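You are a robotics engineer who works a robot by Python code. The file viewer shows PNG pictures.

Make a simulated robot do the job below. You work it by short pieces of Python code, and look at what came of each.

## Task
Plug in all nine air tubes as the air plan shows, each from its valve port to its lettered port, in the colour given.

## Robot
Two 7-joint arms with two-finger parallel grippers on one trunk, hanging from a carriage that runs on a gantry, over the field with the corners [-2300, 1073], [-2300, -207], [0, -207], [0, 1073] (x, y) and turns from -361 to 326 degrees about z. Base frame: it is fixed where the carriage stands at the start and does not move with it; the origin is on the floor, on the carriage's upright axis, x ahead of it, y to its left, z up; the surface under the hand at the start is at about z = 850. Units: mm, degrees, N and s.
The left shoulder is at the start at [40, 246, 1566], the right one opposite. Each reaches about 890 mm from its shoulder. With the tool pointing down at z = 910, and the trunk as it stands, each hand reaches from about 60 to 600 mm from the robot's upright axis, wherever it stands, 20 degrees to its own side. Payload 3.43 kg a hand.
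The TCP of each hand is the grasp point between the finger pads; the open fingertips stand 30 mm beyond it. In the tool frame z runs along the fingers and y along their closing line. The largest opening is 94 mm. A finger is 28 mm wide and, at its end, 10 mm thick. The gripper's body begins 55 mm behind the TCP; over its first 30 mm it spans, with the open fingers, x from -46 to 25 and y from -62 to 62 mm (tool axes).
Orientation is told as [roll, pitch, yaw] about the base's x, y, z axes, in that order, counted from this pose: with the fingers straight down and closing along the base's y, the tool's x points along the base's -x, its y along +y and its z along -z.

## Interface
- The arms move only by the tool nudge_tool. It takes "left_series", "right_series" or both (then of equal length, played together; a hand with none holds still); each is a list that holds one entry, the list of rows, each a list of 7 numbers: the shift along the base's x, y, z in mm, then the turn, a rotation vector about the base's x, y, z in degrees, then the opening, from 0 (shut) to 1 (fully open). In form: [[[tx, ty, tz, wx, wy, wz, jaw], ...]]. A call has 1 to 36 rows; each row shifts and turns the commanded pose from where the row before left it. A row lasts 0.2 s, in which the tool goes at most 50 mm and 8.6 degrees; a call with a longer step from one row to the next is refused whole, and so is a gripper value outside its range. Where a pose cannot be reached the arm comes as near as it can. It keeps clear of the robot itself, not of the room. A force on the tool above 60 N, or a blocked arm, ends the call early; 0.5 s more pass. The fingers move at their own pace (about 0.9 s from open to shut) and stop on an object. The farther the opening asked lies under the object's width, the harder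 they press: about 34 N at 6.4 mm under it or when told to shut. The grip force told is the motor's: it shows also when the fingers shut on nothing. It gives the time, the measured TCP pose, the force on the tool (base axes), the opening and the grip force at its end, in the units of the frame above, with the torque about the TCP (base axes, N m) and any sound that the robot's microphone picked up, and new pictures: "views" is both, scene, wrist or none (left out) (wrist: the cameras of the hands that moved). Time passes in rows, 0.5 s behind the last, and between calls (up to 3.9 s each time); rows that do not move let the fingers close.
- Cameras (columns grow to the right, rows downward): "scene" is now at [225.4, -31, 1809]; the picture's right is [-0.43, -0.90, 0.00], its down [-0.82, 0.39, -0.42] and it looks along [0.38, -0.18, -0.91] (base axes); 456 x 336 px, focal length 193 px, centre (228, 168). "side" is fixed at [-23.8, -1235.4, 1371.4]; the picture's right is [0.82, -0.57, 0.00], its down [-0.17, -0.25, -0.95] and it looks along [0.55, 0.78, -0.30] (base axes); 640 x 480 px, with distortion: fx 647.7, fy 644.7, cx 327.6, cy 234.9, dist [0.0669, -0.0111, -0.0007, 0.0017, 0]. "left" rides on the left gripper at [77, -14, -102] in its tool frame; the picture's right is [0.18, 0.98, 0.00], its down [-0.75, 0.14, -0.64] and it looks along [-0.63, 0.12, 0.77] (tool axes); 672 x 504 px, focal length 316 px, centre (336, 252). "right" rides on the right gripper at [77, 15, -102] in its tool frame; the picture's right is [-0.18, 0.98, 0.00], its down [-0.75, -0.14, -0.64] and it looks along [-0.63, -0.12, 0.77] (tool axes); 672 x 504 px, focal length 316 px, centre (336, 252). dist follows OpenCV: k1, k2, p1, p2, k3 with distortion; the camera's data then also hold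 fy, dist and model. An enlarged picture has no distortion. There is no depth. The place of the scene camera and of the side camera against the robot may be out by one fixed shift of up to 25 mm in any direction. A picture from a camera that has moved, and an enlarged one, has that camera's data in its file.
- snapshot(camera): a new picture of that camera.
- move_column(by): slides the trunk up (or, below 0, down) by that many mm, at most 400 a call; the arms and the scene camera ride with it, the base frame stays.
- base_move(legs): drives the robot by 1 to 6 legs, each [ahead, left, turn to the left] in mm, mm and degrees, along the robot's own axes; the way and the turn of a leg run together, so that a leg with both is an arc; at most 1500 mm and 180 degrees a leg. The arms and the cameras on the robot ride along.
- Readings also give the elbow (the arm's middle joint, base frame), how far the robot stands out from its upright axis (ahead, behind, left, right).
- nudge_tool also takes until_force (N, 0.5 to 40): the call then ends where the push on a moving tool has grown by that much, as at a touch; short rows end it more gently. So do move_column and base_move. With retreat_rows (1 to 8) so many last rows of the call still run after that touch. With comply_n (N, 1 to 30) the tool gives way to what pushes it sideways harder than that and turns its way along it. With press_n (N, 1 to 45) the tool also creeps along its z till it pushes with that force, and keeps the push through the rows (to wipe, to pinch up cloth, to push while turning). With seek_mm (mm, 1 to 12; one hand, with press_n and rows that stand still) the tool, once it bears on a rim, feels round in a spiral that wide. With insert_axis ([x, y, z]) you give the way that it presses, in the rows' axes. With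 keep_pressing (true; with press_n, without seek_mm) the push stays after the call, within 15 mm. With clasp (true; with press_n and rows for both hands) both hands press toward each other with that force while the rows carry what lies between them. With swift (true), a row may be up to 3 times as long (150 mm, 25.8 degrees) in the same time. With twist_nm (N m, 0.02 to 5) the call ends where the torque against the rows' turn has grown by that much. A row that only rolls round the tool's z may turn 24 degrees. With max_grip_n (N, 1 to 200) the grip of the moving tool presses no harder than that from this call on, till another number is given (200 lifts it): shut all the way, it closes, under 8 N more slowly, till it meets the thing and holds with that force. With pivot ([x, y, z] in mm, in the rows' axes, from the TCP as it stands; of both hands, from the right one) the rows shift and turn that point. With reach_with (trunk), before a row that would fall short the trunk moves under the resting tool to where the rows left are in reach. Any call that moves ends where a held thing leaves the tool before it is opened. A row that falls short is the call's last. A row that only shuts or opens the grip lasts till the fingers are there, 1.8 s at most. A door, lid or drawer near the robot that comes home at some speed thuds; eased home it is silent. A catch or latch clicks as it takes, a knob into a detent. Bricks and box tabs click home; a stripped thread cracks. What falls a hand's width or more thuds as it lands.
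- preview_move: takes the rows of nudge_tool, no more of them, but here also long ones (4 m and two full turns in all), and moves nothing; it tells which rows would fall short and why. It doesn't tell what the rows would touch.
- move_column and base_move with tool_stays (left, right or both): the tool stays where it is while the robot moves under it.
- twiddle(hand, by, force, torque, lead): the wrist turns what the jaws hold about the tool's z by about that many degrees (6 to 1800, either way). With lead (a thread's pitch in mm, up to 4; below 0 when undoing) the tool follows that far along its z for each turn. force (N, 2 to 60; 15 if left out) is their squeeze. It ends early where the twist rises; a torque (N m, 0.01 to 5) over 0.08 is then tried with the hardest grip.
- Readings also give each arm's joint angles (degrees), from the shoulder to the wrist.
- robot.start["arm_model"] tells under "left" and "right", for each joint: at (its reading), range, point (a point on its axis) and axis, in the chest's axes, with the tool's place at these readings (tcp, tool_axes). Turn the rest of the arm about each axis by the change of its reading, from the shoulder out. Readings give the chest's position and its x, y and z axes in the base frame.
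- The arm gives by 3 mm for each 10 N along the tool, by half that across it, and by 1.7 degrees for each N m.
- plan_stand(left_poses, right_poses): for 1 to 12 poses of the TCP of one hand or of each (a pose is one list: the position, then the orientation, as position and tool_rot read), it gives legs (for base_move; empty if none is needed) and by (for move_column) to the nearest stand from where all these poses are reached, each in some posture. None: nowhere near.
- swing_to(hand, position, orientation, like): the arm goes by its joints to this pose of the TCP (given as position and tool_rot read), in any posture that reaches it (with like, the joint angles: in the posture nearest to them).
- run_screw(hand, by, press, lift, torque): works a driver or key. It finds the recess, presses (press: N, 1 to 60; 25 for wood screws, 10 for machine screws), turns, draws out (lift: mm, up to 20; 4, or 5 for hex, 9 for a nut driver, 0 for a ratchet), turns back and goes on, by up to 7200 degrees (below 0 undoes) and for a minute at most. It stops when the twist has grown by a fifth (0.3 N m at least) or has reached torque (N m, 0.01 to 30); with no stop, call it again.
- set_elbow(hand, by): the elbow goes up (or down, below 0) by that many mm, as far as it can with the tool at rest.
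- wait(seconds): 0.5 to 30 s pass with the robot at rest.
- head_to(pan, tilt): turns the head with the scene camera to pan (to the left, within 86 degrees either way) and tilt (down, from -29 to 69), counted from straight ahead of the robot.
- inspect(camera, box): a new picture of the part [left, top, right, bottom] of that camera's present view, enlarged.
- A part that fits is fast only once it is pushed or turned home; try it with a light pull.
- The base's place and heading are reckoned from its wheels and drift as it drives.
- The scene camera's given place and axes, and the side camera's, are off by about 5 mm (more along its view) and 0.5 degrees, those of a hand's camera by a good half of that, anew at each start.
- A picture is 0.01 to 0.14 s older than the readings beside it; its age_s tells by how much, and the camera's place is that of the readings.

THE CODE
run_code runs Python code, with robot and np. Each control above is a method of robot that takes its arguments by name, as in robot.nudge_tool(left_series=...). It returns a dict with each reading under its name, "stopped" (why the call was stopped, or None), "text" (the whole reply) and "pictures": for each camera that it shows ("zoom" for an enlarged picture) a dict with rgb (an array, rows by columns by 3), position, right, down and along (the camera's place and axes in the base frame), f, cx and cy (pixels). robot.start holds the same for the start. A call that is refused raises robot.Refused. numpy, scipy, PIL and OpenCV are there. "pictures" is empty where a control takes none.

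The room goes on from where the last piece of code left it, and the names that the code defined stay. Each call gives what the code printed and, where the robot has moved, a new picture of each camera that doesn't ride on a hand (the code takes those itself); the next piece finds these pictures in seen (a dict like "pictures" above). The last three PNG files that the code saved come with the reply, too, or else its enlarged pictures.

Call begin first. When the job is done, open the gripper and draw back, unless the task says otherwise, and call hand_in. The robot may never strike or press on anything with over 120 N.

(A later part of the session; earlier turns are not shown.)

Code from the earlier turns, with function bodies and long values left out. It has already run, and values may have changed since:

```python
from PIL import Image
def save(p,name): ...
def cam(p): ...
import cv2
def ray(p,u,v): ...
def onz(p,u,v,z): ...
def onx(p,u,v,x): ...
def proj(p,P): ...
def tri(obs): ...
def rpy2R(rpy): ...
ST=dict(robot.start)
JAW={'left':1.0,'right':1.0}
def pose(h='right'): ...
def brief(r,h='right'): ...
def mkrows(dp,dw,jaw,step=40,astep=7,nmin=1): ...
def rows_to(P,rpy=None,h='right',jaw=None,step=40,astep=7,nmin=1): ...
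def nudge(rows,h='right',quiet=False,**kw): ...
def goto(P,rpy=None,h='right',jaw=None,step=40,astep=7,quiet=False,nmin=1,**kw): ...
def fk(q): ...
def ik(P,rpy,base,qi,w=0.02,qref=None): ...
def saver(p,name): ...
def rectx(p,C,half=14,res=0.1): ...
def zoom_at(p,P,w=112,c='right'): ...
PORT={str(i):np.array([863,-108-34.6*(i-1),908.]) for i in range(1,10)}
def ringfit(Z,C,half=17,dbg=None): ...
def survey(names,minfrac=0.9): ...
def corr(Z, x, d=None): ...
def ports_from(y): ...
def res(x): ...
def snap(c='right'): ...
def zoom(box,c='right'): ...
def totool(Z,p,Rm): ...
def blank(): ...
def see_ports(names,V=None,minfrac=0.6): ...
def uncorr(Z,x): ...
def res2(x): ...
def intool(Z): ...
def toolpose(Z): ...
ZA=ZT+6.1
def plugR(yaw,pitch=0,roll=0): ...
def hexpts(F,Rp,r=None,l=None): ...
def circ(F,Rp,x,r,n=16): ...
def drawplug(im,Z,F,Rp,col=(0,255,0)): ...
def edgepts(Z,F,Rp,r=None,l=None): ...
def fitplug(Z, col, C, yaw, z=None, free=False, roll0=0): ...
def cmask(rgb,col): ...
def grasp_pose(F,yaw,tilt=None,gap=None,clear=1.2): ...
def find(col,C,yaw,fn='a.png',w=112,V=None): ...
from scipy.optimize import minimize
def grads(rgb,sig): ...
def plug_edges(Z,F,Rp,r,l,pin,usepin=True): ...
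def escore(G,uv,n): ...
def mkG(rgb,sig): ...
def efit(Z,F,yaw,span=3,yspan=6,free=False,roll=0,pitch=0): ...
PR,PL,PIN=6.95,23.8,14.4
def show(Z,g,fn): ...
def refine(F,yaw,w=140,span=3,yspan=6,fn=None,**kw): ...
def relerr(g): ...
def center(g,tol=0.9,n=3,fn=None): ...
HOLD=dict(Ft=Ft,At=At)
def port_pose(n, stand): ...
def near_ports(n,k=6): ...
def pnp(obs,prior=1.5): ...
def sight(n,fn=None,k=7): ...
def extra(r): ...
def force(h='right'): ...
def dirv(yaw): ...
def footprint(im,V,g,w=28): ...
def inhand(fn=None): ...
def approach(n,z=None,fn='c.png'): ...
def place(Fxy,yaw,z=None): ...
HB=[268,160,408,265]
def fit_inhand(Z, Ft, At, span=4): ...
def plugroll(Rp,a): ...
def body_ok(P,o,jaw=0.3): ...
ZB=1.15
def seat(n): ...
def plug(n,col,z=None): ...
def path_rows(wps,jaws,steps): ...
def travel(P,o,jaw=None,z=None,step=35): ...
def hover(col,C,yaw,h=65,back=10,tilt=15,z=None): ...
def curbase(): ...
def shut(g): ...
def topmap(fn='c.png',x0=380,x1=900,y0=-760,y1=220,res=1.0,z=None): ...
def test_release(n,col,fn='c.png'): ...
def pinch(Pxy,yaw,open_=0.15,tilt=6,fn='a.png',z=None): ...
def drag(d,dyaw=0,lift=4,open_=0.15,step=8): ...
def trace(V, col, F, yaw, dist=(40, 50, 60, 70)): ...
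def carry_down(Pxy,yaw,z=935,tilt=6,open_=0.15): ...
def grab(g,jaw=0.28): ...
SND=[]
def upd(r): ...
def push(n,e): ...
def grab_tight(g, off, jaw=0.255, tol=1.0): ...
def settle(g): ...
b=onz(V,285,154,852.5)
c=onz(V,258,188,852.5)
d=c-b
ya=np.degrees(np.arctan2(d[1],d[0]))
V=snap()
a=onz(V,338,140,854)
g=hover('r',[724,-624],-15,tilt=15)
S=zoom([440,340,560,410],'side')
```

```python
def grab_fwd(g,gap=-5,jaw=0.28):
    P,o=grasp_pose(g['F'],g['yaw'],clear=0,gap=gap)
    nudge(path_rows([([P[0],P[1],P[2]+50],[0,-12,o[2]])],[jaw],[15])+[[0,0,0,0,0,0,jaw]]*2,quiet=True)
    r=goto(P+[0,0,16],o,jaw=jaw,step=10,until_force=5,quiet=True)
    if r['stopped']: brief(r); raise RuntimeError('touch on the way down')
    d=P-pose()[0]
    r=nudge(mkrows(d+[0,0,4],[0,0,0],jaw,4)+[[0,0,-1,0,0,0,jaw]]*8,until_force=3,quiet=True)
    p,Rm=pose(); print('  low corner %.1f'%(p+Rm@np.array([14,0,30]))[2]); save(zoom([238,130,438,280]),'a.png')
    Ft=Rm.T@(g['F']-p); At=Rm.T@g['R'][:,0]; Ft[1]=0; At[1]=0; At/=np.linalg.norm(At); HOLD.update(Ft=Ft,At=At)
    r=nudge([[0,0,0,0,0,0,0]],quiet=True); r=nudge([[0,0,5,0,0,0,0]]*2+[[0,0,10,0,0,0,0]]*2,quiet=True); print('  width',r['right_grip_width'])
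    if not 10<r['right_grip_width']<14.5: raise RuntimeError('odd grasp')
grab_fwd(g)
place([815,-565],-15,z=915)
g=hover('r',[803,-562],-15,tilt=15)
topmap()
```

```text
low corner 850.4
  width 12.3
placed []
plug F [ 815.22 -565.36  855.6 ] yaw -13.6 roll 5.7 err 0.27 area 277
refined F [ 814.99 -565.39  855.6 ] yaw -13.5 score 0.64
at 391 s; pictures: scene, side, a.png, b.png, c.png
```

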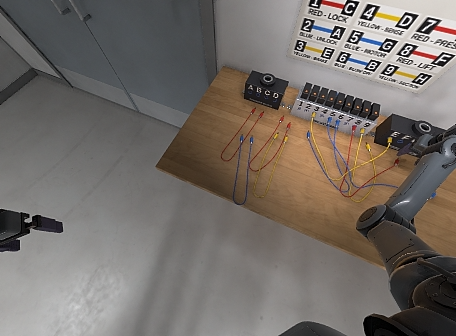

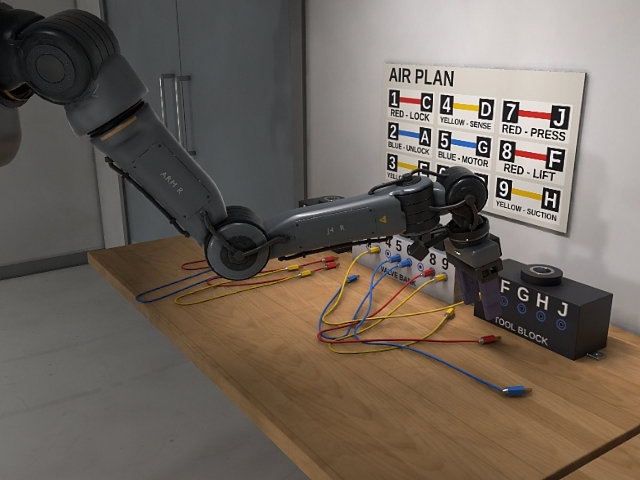

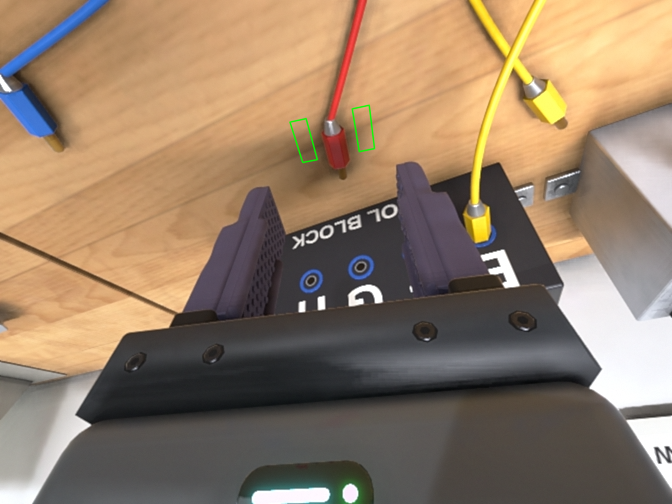

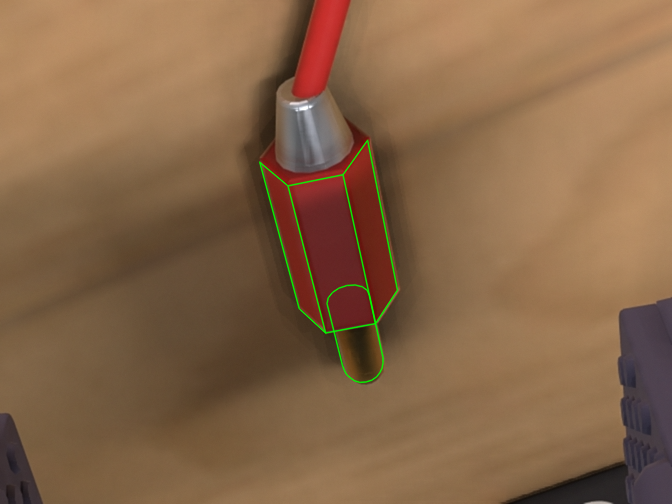

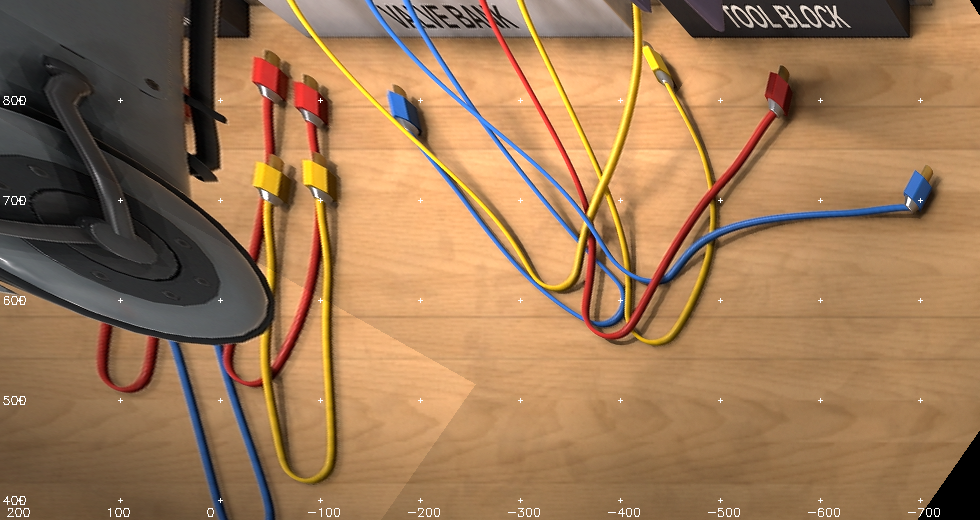

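```python
GAP=4.5
grab(g); plug('F','r',z=930)
cimg=Image.open('c.png').copy()
g=hover('b',[708,-700],-25,tilt=15)
cimg.save('c.png')
```

```text
refined F [ 813.86 -565.45  855.6 ] yaw -13.3 score 0.69
refined F [ 814.84 -565.02  855.6 ] yaw -13.6 score 0.71
  touch [-0.4, 0.6, 0.3] off [ 2.   -0.84 -1.03]
refined F [ 814.6  -564.96  855.6 ] yaw -13.5 score 0.71
  touch [-1.1, -0.2, -0.3] off [ 1.4  -1.08 -1.02]
  shut [-0.4, 0.2, 1.9] low corner z 850.2
held: width 12.4 Ft [-17.49   0.    28.24] gap 3.3 fit [-0.95 -0.08  1.81] 0.74 after lift [0.18 0.46 0.49] 0.68 []
  rings {'E': 0.66, 'H': 1.0, 'J': 1.0} shift [-0.63  1.1  -0.75] e 0.1 port-tip [ 6.84 -0.5   1.11] axis [1. 0. 0.]
  rings {} shift [0. 0. 0.] e 0.0 port-tip [4.26 0.67 2.05] axis [1. 0. 0.]
   [(-4.6, -1.0, -0.0, -0.0), (-3.5, -0.0, 0.0, -2.0), (-1.6, -5.0, -2.0, 0.0), (-1.3, -11.0, 0.0, 3.0)] []
  rings {'E': 0.67, 'H': 1.0, 'J': 1.0} shift [-0.52 -0.57 -0.18] e 1.0 port-tip [-1.13  0.53  3.45] axis [ 1.    0.   -0.01]
  rings {'E': 0.67, 'H': 1.0, 'J': 1.0} shift [-0.51 -0.57 -0.18] e 1.0 port-tip [-1.13  0.53  3.45] axis [ 1.    0.   -0.01]
Traceback (most recent call last):
  File "code62", line 3, in <module>
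    grab(g); plug('F','r',z=930)
             ~~~~^^^^^^^^^^^^^^^
  File "code38", line 31, in plug
    if not ok: sight(n,'c.png'); raise RuntimeError('no snap')
                                 ^^^^^^^^^^^^^^^^^^^^^^^^^^^^^
RuntimeError: no snap
at 409 s; pictures: scene, side, a.png, b.png, c.png
```

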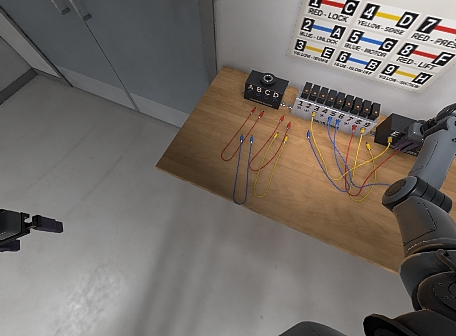

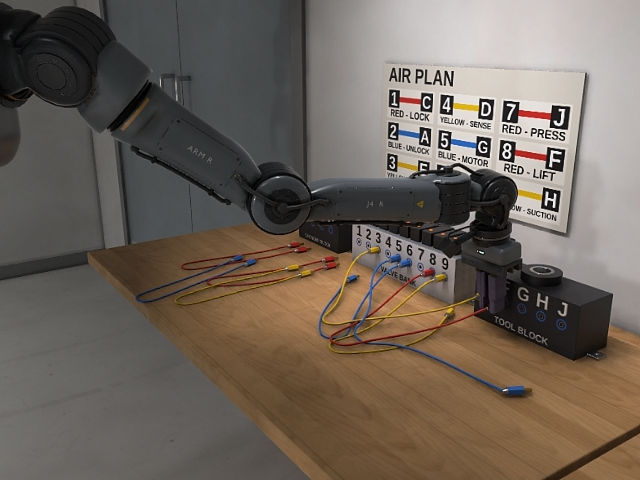

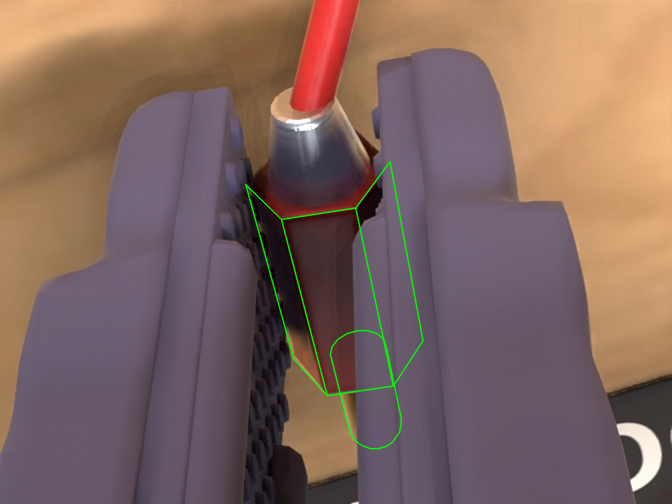

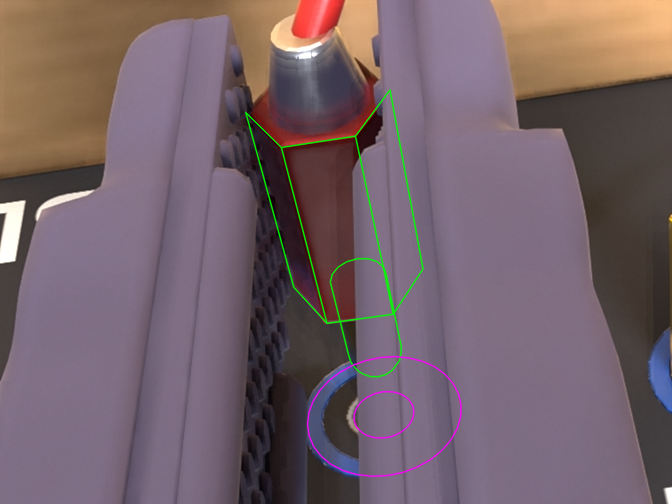

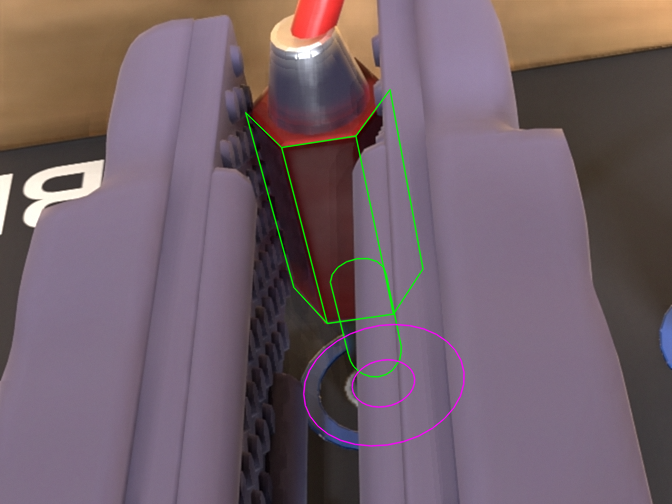

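```python
def sight(n,fn=None,k=7,verbose=True):
    for tr in range(2):
        V=snap(); ob=see_ports(near_ports(n,k),V,0.4)
        ob={m:o for m,o in ob.items() if abs(o[2][2]-8.1)<0.35 and np.linalg.norm(o[2][0]-PORT[m])<6}
        if len(ob)>=2: break
        print('  few rings',list(ob)); force()
    d,e=pnp(ob) if ob else (np.zeros(3),0)
    p,Rm=toolpose(V); F=p+Rm@HOLD['Ft']; A=Rm@HOLD['At']; tip=F+A*PIN
    err=PORT[n]+d-tip
    if verbose: print('  rings',''.join(ob),'shift',d.round(1),'e %.1f'%e,'port-tip',err.round(1),'pitch %.1f'%np.degrees(A[2]))
    if fn:
        Z=zoom([268,175,408,280]); im=np.asarray(Z['rgb']).astype(np.uint8).copy()
        drawplug(im,Z,F,plugR(np.degrees(np.arctan2(A[1],A[0])),-np.degrees(np.arcsin(A[2]))))
        for rr in(3.5,9):
            uv=proj(Z,circ(PORT[n]+d,np.eye(3),0,rr,32))-0.5; cv2.polylines(im,[np.round(uv*8).astype(np.int32)],True,(255,0,255),1,cv2.LINE_AA,3)
        Image.fromarray(im).save(fn)
    return err
def push(n,e):
    n0=len(SND); log=[]; misses=0
    for i in range(25):   # find the hole by sight
        e=sight(n,verbose=False); e[2]-=ZB; F=force(); log.append((*e.round(1).tolist(),round(float(F[0]))))
        if e[0]<-3: break
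        lat=np.hypot(e[1],e[2])
        if F[0]<-6:
            misses+=1
            if misses>3: print(log); raise RuntimeError('cannot find the hole')
            nudge([[-4,0,0,0,0,0,0],[0,e[1]*.8,e[2]*.8,0,0,0,0]],quiet=True); continue
        dx=min(e[0]-1.5,4) if e[0]>3.5 else (0 if lat>1.4 and e[0]>-1 else 2)
        k=0.7 if e[0]>-1.5 else 0.3
        nudge([[dx/2,e[1]*k,e[2]*k,0,0,0,0],[dx/2,0,0,0,0,0,0]],quiet=True)
    print('  aim',log)
    x0=ST['right_position'][0]+e[0]; log=[]
    for i in range(18):
        F=force(); depth=ST['right_position'][0]-x0; log.append((round(depth,1),*F.round(0).tolist()))
        if len(SND)>n0 or F[0]<-18 or ST['right_grip_width']<HOLD.get('w',0)-0.8: break
        dy=np.clip(F[1]/8,-.6,.6) if abs(F[1])>1.2 else 0; dz=np.clip(F[2]/5,-.8,.8) if abs(F[2])>1.2 else 0
        if 5<depth<12: dz+=0.15
        r=nudge([[1.05,dy/2,dz/2,0,0,0,0]]*2,quiet=True)
    print('  ',[tuple(float(a) for a in l) for l in log[-6:]],SND[n0:])
    ok=any('snap' in h for t,h in SND[n0:])
    e=seat(n) if ok else sight(n)
    return ok,e
nudge([[-3,0,0,0,0,0,0],[-3,0,1.5,0,0,0,0]])
ok,e=push('F',None)
if ok:
    test_release('F','r'); cimg=Image.open('c.png').copy()
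    g=hover('b',[708,-700],-25,tilt=15); cimg.save('c.png')
else: sight('F','c.png')
```

```text
t 409.6 pos [830.7, -536.5, 929.7] rot [-0.3, -7.5, 0.2] F [0.4, 0.2, -0.3] w 12.4 gf 34.5 elb [462.0, -413.8, 1125.6] stopped None
  aim [(1.4, 0.2, -0.1, 0), (-0.3, -0.7, 0.0, 0), (-2.4, 0.2, -1.1, 0), (-4.5, 0.2, -1.1, -3)]
   [(7.0, -3.0, 1.0, 1.0), (8.1, -5.0, 2.0, 3.0), (8.6, -8.0, 2.0, 3.0), (8.7, -9.0, 0.0, 2.0), (12.3, -9.0, 0.0, 1.0), (12.8, -10.0, -1.0, 1.0)] [(420.4, 'heard: snap')]
  rings GHJ shift [-1.2  1.   1.1] e 0.2 port-tip [-13.9  -0.2  -0.1] pitch -1.3
  seated with [-17.4   2.2   2.4]
  rings EGHJ shift [-0.4  1.1 -1.1] e 0.2 port-tip [-14.3   0.1  -0. ] pitch -0.4
  pull [ 3.5 -1.4 -5.9]
released F [] None
plug F [ 716.84 -705.41  855.6 ] yaw -28.3 roll 23.2 err 0.35 area 263
refined F [ 716.59 -705.5   855.6 ] yaw -27.3 score 0.32
at 433 s; pictures: scene, side, a.png, b.png, c.png
```

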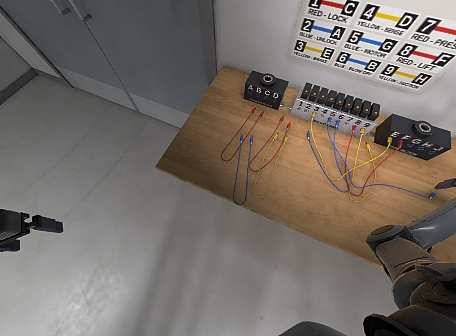

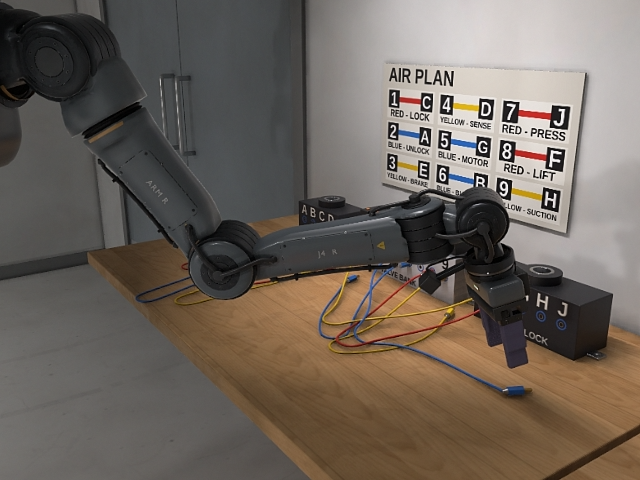

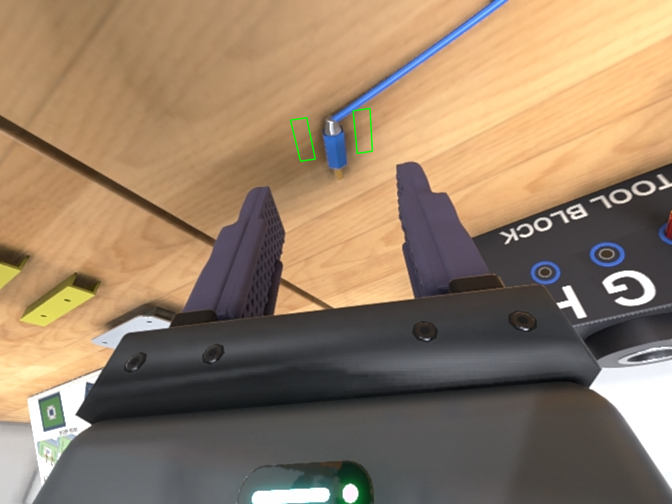

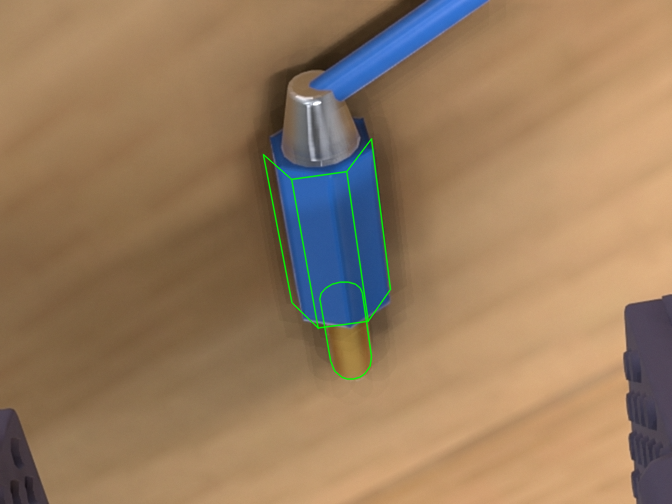

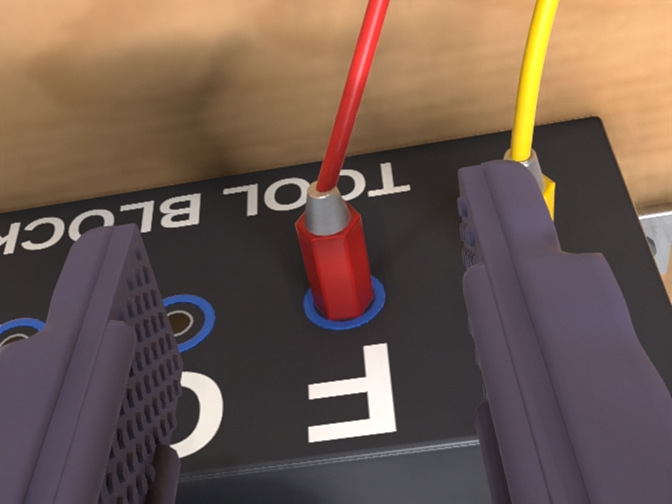

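```python
grab_fwd(g,gap=-2)
place([812,-612],-15,z=915)
g=hover('b',[800,-609],-15,tilt=15)
```

```text
low corner 849.3
  width 11.0
placed []
plug F [ 811.27 -610.84  855.6 ] yaw -15.4 roll 23.8 err 0.37 area 262
refined F [ 811.07 -610.8   855.6 ] yaw -12.7 score 0.33
at 447 s; pictures: scene, side, a.png, b.png
```

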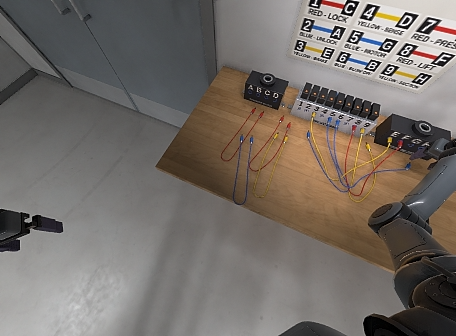

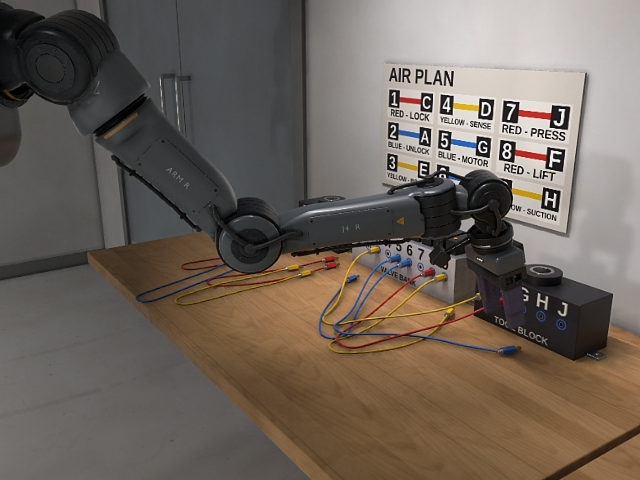

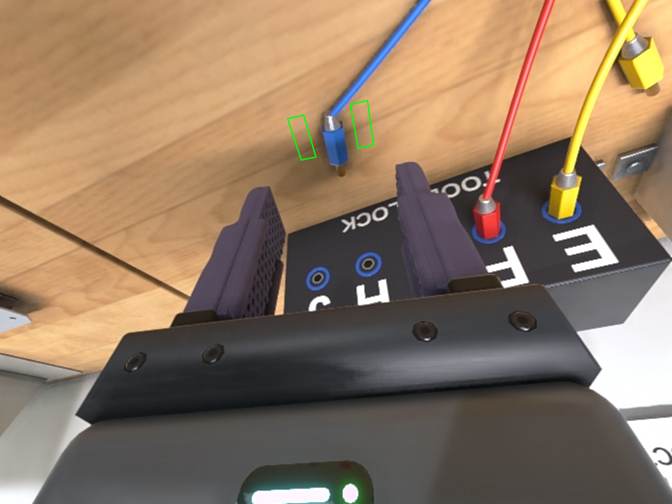

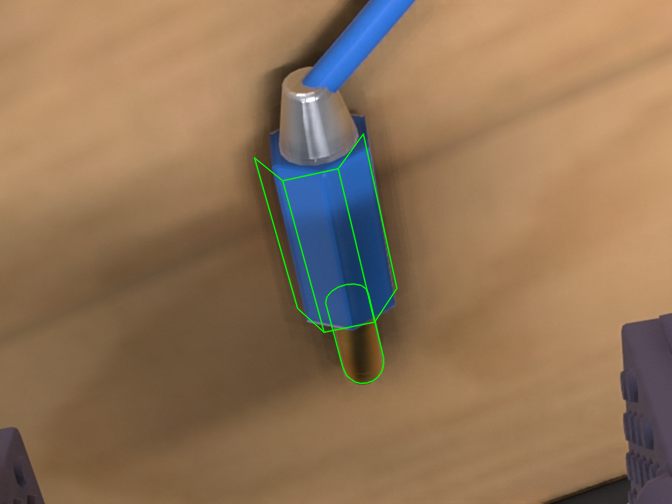

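```python
ROLL=0
def refine(F,yaw,w=140,span=3,yspan=6,fn=None,**kw):
    F=np.array(F,float); F[2]=ZA+(0.9 if ROLL else 0)
    V=snap(); Z=zoom_at(V,F-plugR(yaw)[:,0]*8,w); g=efit(Z,F,yaw,span,yspan,roll=ROLL)
    print('refined F',g['F'],'yaw %.1f score %.2f'%(g['yaw'],g['score']))
    if fn: show(Z,g,fn)
    return g
def hover(col,C,yaw,h=65,back=10,tilt=15,z=None):
    global ROLL
    C=np.array([C[0],C[1],ZA],float)
    P,o=grasp_pose(C+dirv(yaw)*12,yaw,tilt=tilt)
    travel(P+[0,0,h]-dirv(yaw)*back,o,jaw=0.6,z=z)
    return look(col,C,yaw)
def look(col,C,yaw):
    global ROLL
    V=snap(); f=find(col,C,yaw,None,w=168,V=V); gs=[]
    for ROLL in (0,30):
        gs.append(refine(f['F'],f['yaw'],w=140,span=3,yspan=9))
        if gs[-1]['score']>0.6: break
    i=int(np.argmax([a['score'] for a in gs])); ROLL=(0,30)[i]; g=gs[i]; g['col']=col; print('roll',ROLL)
    im=np.asarray(V['rgb']).astype(np.uint8).copy(); footprint(im,V,g); Image.fromarray(im).save('a.png'); show(g['Z'],g,'b.png')
    return g
def fit_inhand(Z,Ft,At,span=4):
    Zt=intool(Z); G=mkG(Z['rgb'],1.5); G1=mkG(Z['rgb'],3.5)
    Y=np.array([0,1.,0]); Rp=np.stack([At,Y,np.cross(At,Y)],1); sh=10 if ROLL else 0
    def sc(x,G):
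        uv,n=plug_edges(Zt,Ft+At*x[0]+Y*x[1],plugroll(Rp,x[2]+ROLL),PR,PL,PIN,usepin=False)
        ok=(uv[:,0]<np.interp(uv[:,1],[0,195,230,504],[374,378,351,353])-sh)
        return -escore(G,uv[ok],n[ok])
    c=sorted((sc([a,b,0],G1),a,b) for a in np.arange(-span,span+.01,0.25) for b in(-.5,-.25,0,.25,.5))
    x=np.array([c[0][1],c[0][2],0.])
    so=minimize(sc,x,args=(G,),method='Nelder-Mead',options=dict(initial_simplex=np.vstack([x,x+np.diag([.3,.2,3])]),xatol=.02,fatol=1e-4))
    return so.x,-so.fun
def inhand(fn=None):
    Z=zoom(HB); p,Rm=toolpose(Z); F=p+Rm@HOLD['Ft']; A=Rm@HOLD['At']
    if fn: show(Z,dict(F=F,R=plugR(np.degrees(np.arctan2(A[1],A[0])),-np.degrees(np.arcsin(A[2])),ROLL)),fn)
def shut(g):
    r=nudge([[0,0,-0.8,0,0,0,JAW['right']],[0,0,0,0,0,0,0]],quiet=True)
    if r['right_finger_force']<25: r=nudge([[0,0,0,0,0,0,0]],quiet=True)
    Z=zoom(HB); p,Rm=toolpose(Z); F=g['F'].copy()
    low=(p+Rm@np.array([14,0,30]))[2]; print('  shut',r['right_contact_force'],'low corner z %.1f'%low)
    F[2]=low+(6.9 if ROLL else 6.0)
    Ft=Rm.T@(F-p); At=Rm.T@g['R'][:,0]; Ft[1]=0; At[1]=0; At/=np.linalg.norm(At); Ft=Ft-At*1.0
    x,s_=fit_inhand(Z,Ft,At,3.5); Ft=Ft+At*x[0]; HOLD.update(Ft=Ft,At=At)
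    r=nudge([[0,0,5,0,0,0,0]]*2+[[0,0,10,0,0,0,0]]*2,quiet=True)
    x2,s2=fit_inhand(zoom(HB),Ft,At,2)
    gap=(Ft+At*x2[0]/2-np.array([-14,0,30]))@At; HOLD['w']=r['right_grip_width']
    print('held: width',r['right_grip_width'],'Ft',Ft,'gap %.1f'%gap,'fit',x,round(s_,2),'after lift',x2,round(s2,2),extra(r))
    inhand('a.png')
    if abs(r['right_grip_width']-(11 if ROLL else 12.5))>0.8 or gap<0.5 or abs(x2[0])>1.8: raise RuntimeError('odd grasp')
g=look('b',g['C'],g['yaw'])
P,o=grasp_pose(g['F'],g['yaw'])
print(robot.preview_move(right_series=[path_rows([(P,o),([848,-577,931],[0,-8,0]),([856,-577,931],[0,-8,0])],[.3]*3,[30]*3)])['text'])
grab(g); plug('G','b',z=930)
```

```text
plug F [ 811.25 -610.43  855.6 ] yaw -14.7 roll -31.9 err 0.29 area 260
refined F [ 811.02 -610.78  855.6 ] yaw -12.7 score 0.34
refined F [ 810.13 -610.08  856.5 ] yaw -15.1 score 0.70
roll 30
every row is in reach
refined F [ 811.39 -609.57  856.5 ] yaw -15.1 score 0.72
refined F [ 811.18 -611.45  856.5 ] yaw -15.0 score 0.69
  touch [0.5, 0.6, -0.1] off [ 1.13 -1.87 -0.84]
  shut [-1.7, -0.2, 2.7] low corner z 850.3
held: width 10.9 Ft [-19.74   0.    27.69] gap 5.2 fit [ 1.28 -0.24 -0.35] 0.65 after lift [-0.37  0.12  0.27] 0.64 []
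  rings FEJ shift [-0.6  0.6  0.7] e 0.1 port-tip [7.7 3.1 1.9] pitch -0.0
  rings FEJ shift [-0.5  1.2 -0.2] e 0.1 port-tip [ 7.9 -0.5  1. ] pitch 0.0
  aim [(7.9, -0.5, -0.1, 0), (3.3, -0.1, -0.0, -1), (2.1, 0.3, 0.2, 0), (-0.2, -0.4, 0.8, 0), (-2.2, 0.5, -0.1, 1), (-4.4, 0.1, -0.5, -1)]
   [(8.5, -3.0, 0.0, 2.0), (8.8, -5.0, 0.0, 1.0), (9.9, -8.0, -2.0, 2.0), (10.4, -10.0, 0.0, 4.0), (14.9, -9.0, 0.0, 2.0), (15.9, -11.0, 1.0, 1.0)] [(472.4, 'heard: snap')]
  rings FHEJ shift [-1.   0.1  0.3] e 0.6 port-tip [-15.1   0.2   0.7] pitch -0.9
  seated with [-16.6   1.7   4.3]
  rings FHEJ shift [1.4 0.5 1.9] e 0.4 port-tip [-15.    0.1   0.5] pitch 0.0
  pull [ 6.9 -2.  -7.5]
released G [] None
at 480 s; pictures: scene, side, a.png, b.png, c.png
```

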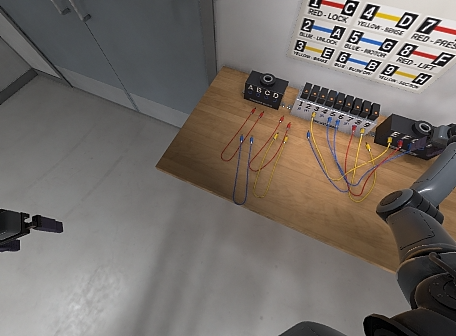

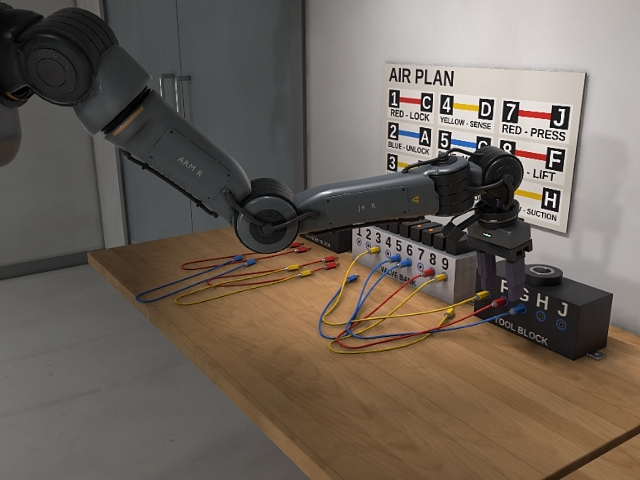

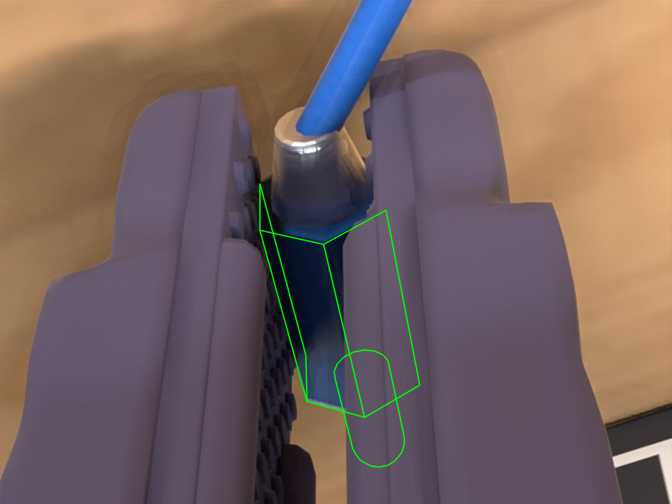

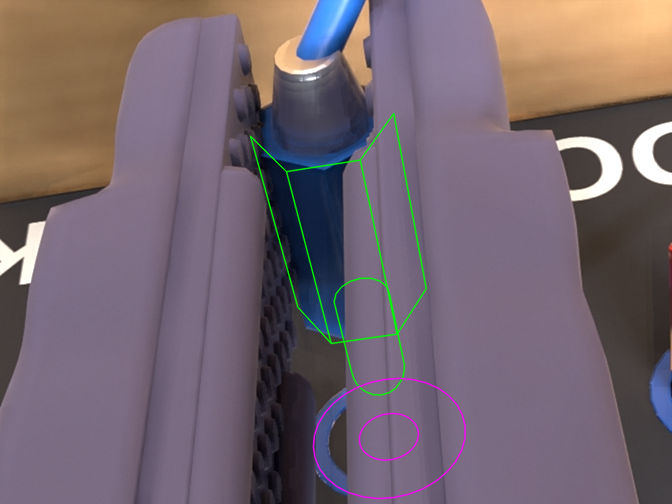

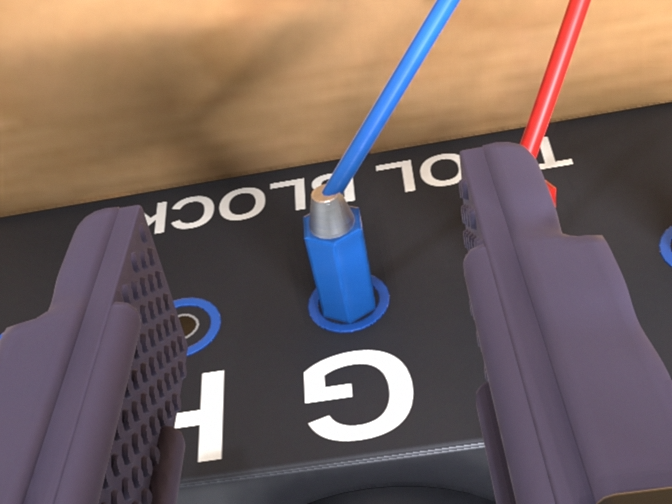

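```python
g=hover('y',[829,-442],20,tilt=20,h=75)
for t in (8,14,20):
    P,o=grasp_pose(g['F'],g['yaw'],tilt=t,clear=0); print(t,P,body_ok(P,o))
```

```text
plug F [ 839.05 -438.57  855.6 ] yaw 27.3 roll 9.1 err 0.44 area 275
refined F [ 838.71 -438.8   855.6 ] yaw 27.3 score 0.66
roll 0
8 [ 818.67 -449.12  881.16] False
14 [ 816.18 -450.41  882.  ] False
20 [ 813.89 -451.59  882.48] True
at 482 s; pictures: scene, side, a.png, b.png
```

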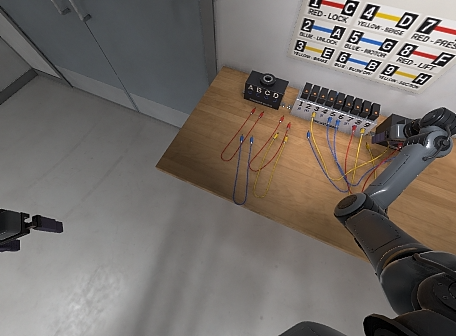

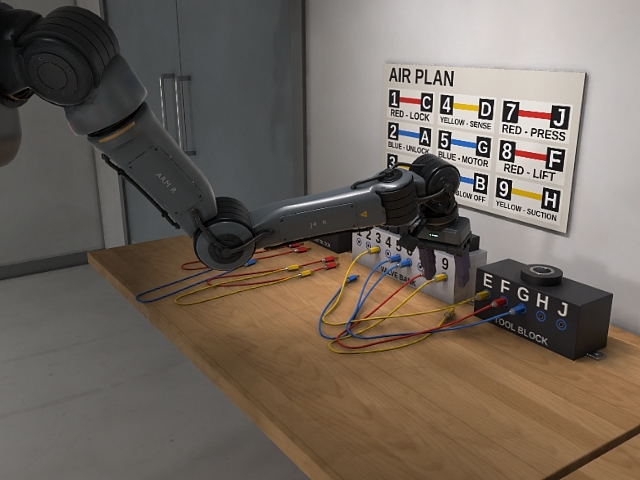

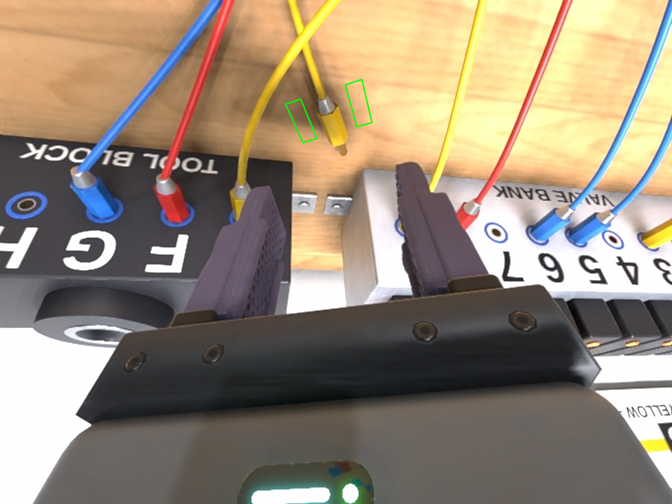

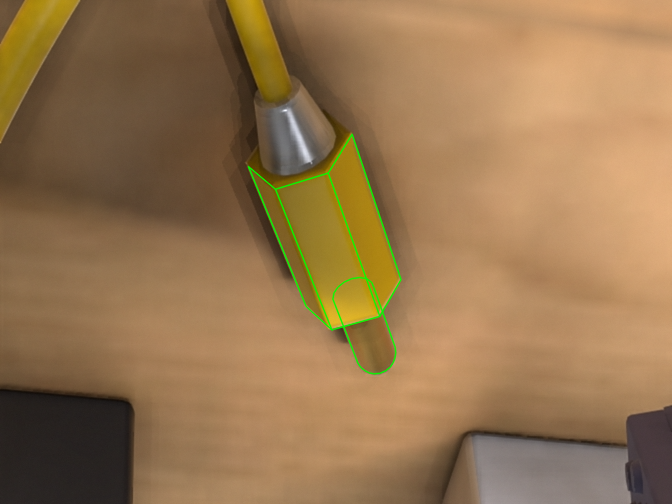

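```python
def virt(g,yaw):
    h=dict(g); h.update(yaw=yaw,R=plugR(yaw,0,ROLL),F=g['C']+dirv(yaw)*PL/2); return h
def grab_yaw(g,yaw,jaw=0.32):
    P,o=grasp_pose(virt(g,yaw)['F'],yaw,clear=0)
    if not body_ok(P,o): raise RuntimeError('body too near the block')
    nudge(path_rows([([P[0]-4,P[1],P[2]+70],[0,-12,o[2]])],[jaw],[15])+[[0,0,0,0,0,0,jaw]]*2,quiet=True)
    r=goto(P+[0,0,18],o,jaw=jaw,step=10,until_force=5,quiet=True)
    if r['stopped']: brief(r); raise RuntimeError('touch on the way down')
    g=refine(g['F'],g['yaw'],span=3.8,yspan=3); d=relerr(virt(g,yaw))-[0,0,1.2]
    rows=mkrows(d+[0,0,4],[0,0,0],jaw,4)+[[0,0,-1,0,0,0,jaw]]*9
    for i in range(4):
        r=nudge(rows,until_force=3,quiet=True)
        g=refine(g['F'],g['yaw'],span=3,yspan=3); d=relerr(virt(g,yaw))-[0,0,1.2]; dl=plugR(yaw).T@d; print('  touch' if r['stopped'] else '  NO touch','off',dl)
        if abs(dl[0])<1.6 and abs(dl[1])<2.5: break
        rows=[[0,0,3,0,0,0,jaw],[d[0]*.8,d[1]*.8,0,0,0,0,jaw]]+[[0,0,-1,0,0,0,jaw]]*8
    show(g['Z'],g,'b.png')
    if g['score']<0.5 or abs(dl[0])>2.5 or dl[2]<-2.2: raise RuntimeError('not sure of the grasp')
    return shut(virt(g,yaw))
TILT=9
grab_yaw(g,8)
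```

```text
refined F [ 839.35 -438.96  855.6 ] yaw 27.5 score 0.68
refined F [ 840.25 -437.9   855.6 ] yaw 27.5 score 0.68
  touch off [-0.7   0.23 -0.4 ]
  shut [-0.5, 0.8, 0.3] low corner z 850.1
held: width 12.6 Ft [-16.57   0.    28.71] gap 2.8 fit [-0.51 -0.18  0.32] 0.71 after lift [0.89 0.27 3.27] 0.69 []
at 490 s; pictures: scene, side, b.png, a.png
```

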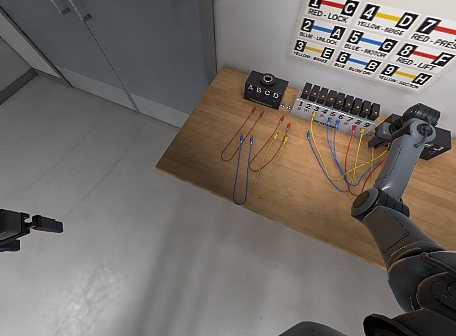

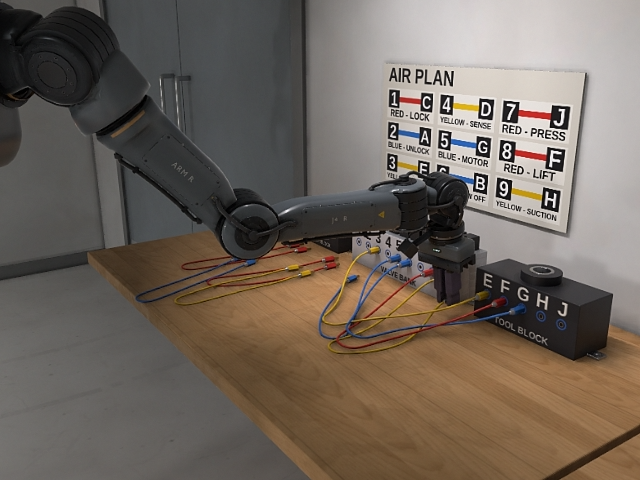

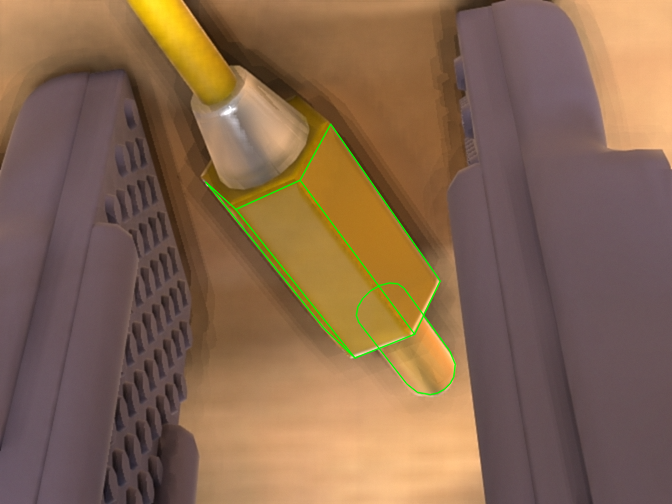

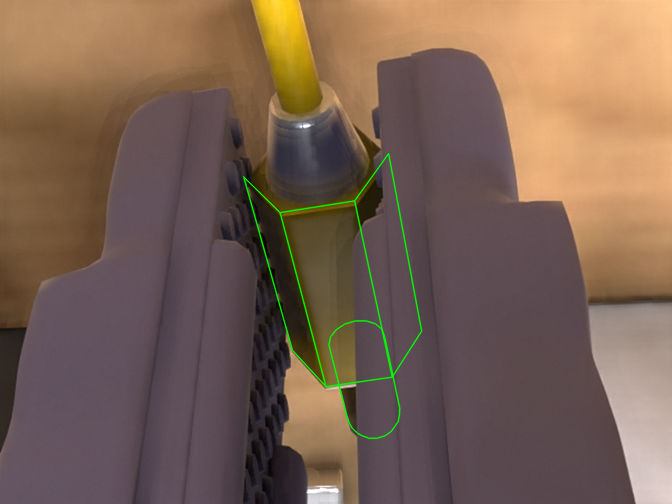

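```python
p,_=pose()
rows=path_rows([([p[0]-5,p[1],968],[0,-12,0]),([806,-620,968],[0,-10,0]),([800,-622,985],[0,-10,0])],[0,0,0],[12,15,10])
print(robot.preview_move(right_series=[rows])['text'])
r=nudge(rows,until_force=8)
if not r['stopped']:
    r=upd(robot.move_column(by=-50)); brief(r); print(r['chest position'])
    print(fit_inhand(zoom(HB),HOLD['Ft'],HOLD['At'],2))
    e=approach('H',z=930,fn='a.png')
S=zoom([380,260,580,380],'side'); save(S,'c.png')
```

```text
every row is in reach
t 501.0 pos [801.5, -620.7, 985.7] rot [0.3, -9.8, -0.4] F [0.2, -0.1, 0.1] w 12.6 gf 34.0 elb [456.2, -444.8, 1129.6] stopped None
t 502.2 pos [801.2, -621.5, 935.1] rot [0.3, -9.9, -0.4] F [-0.2, 0.1, 0.5] w 12.6 gf 33.6 elb [453.5, -447.6, 1079.8] stopped None
[-1.6, -203.1, 1292.0]
(array([ 0.9 ,  0.3 , -0.56]), np.float64(0.6452896239066911))
  rings FE shift [0.8 0.5 0.6] e 0.2 port-tip [ 5.8 -0.2  2.1] pitch 0.0
at 504 s; pictures: scene, side, a.png, c.png
```

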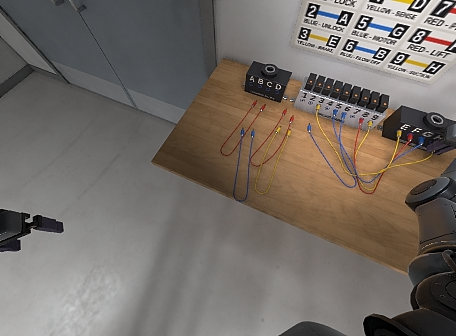

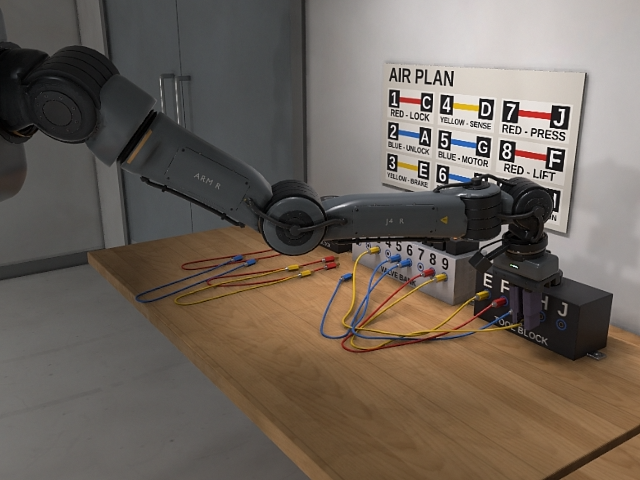

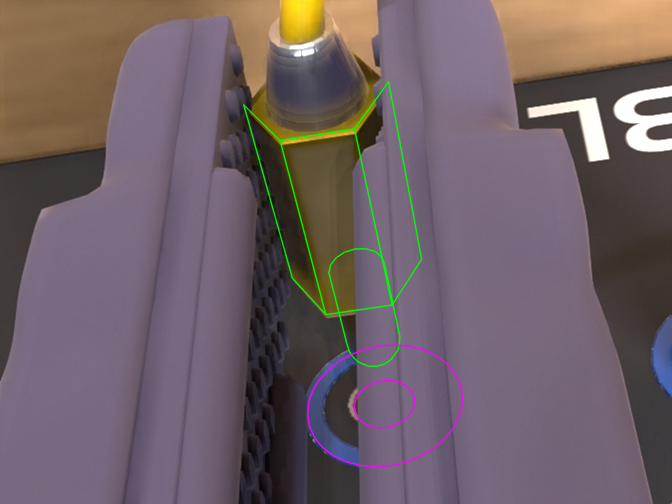

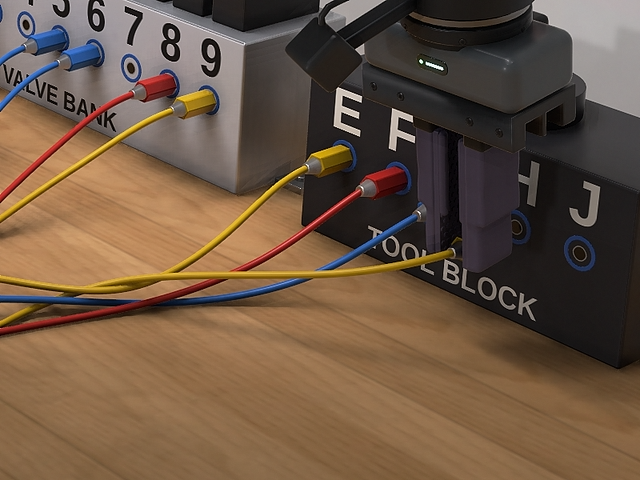

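```python
ok,e=push('H',e)
if ok:
    test_release('H','y','b.png')
    r=upd(robot.move_column(by=50)); brief(r)
    topmap('c.png')
else: sight('H','c.png')
```

```text
aim [(5.8, -0.2, 0.9, -1), (3.2, -0.2, -0.3, 1), (1.0, -0.5, 0.1, 0), (-0.8, 0.4, -0.7, 0), (-2.1, -0.1, 0.5, -2), (-4.7, -0.1, 0.1, -3)]
   [(4.7, -3.0, 0.0, -0.0), (7.8, -3.0, 2.0, 2.0), (8.1, -3.0, 0.0, -0.0), (9.0, -7.0, 1.0, 1.0), (10.8, -12.0, 2.0, 4.0), (13.9, -8.0, 1.0, 2.0)] [(516.6, 'heard: snap')]
  rings JFE shift [-0.5 -0.9 -0.5] e 0.3 port-tip [-14.3   0.1   1.1] pitch -1.0
  seated with [-15.3   2.1   2.5]
  rings JFE shift [-1.2  1.   0.7] e 0.1 port-tip [-14.3   0.1   0.8] pitch 0.0
  pull [ 4.5 -3.6 -5.4]
released H [] None
t 527.9 pos [810.5, -618.0, 1027.3] rot [-0.1, -12.8, -0.1] F [0.0, -0.8, 0.2] w 47.5 gf 0.1 elb [460.2, -442.8, 1135.9] stopped None
at 528 s; pictures: scene, side, b.png, c.png
```

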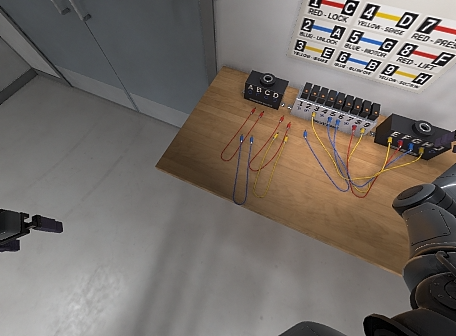

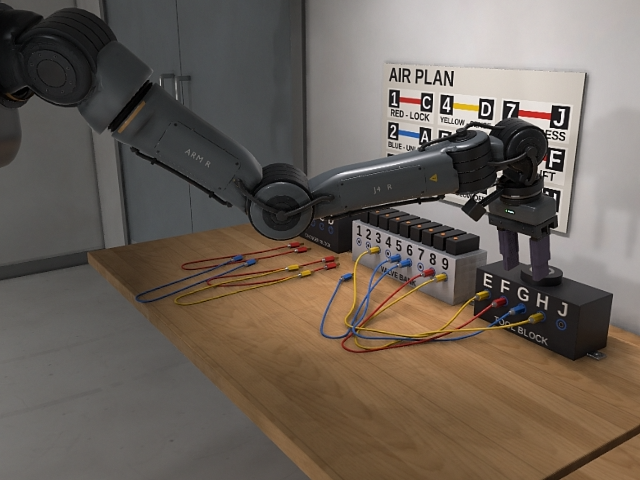

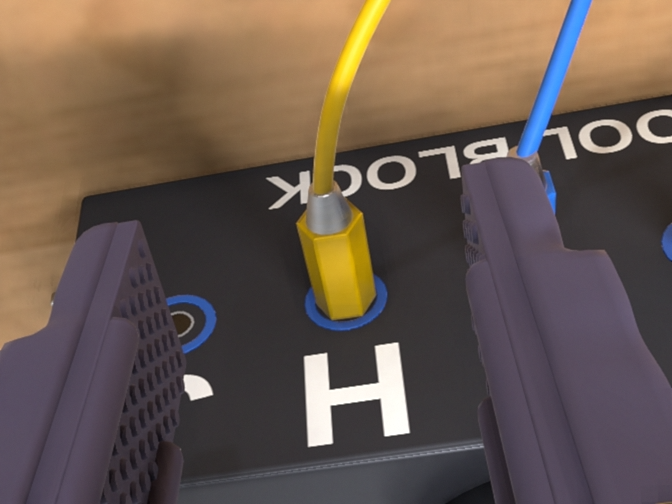

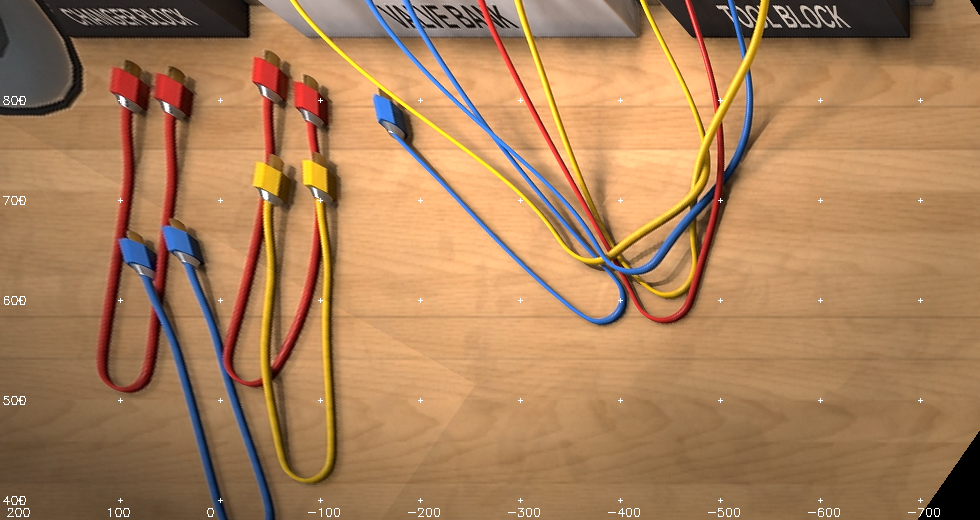

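```python
TILT=8
travel([780,-300,1000],[0,-22,0],jaw=0.6,z=1000)
g=hover('y',[720,-52],-5,tilt=16)
```

```text
plug F [727.19 -61.41 855.6 ] yaw -9.7 roll 10.8 err 0.36 area 279
refined F [726.62 -60.97 855.6 ] yaw -9.6 score 0.66
roll 0
at 533 s; pictures: scene, side, a.png, b.png
```

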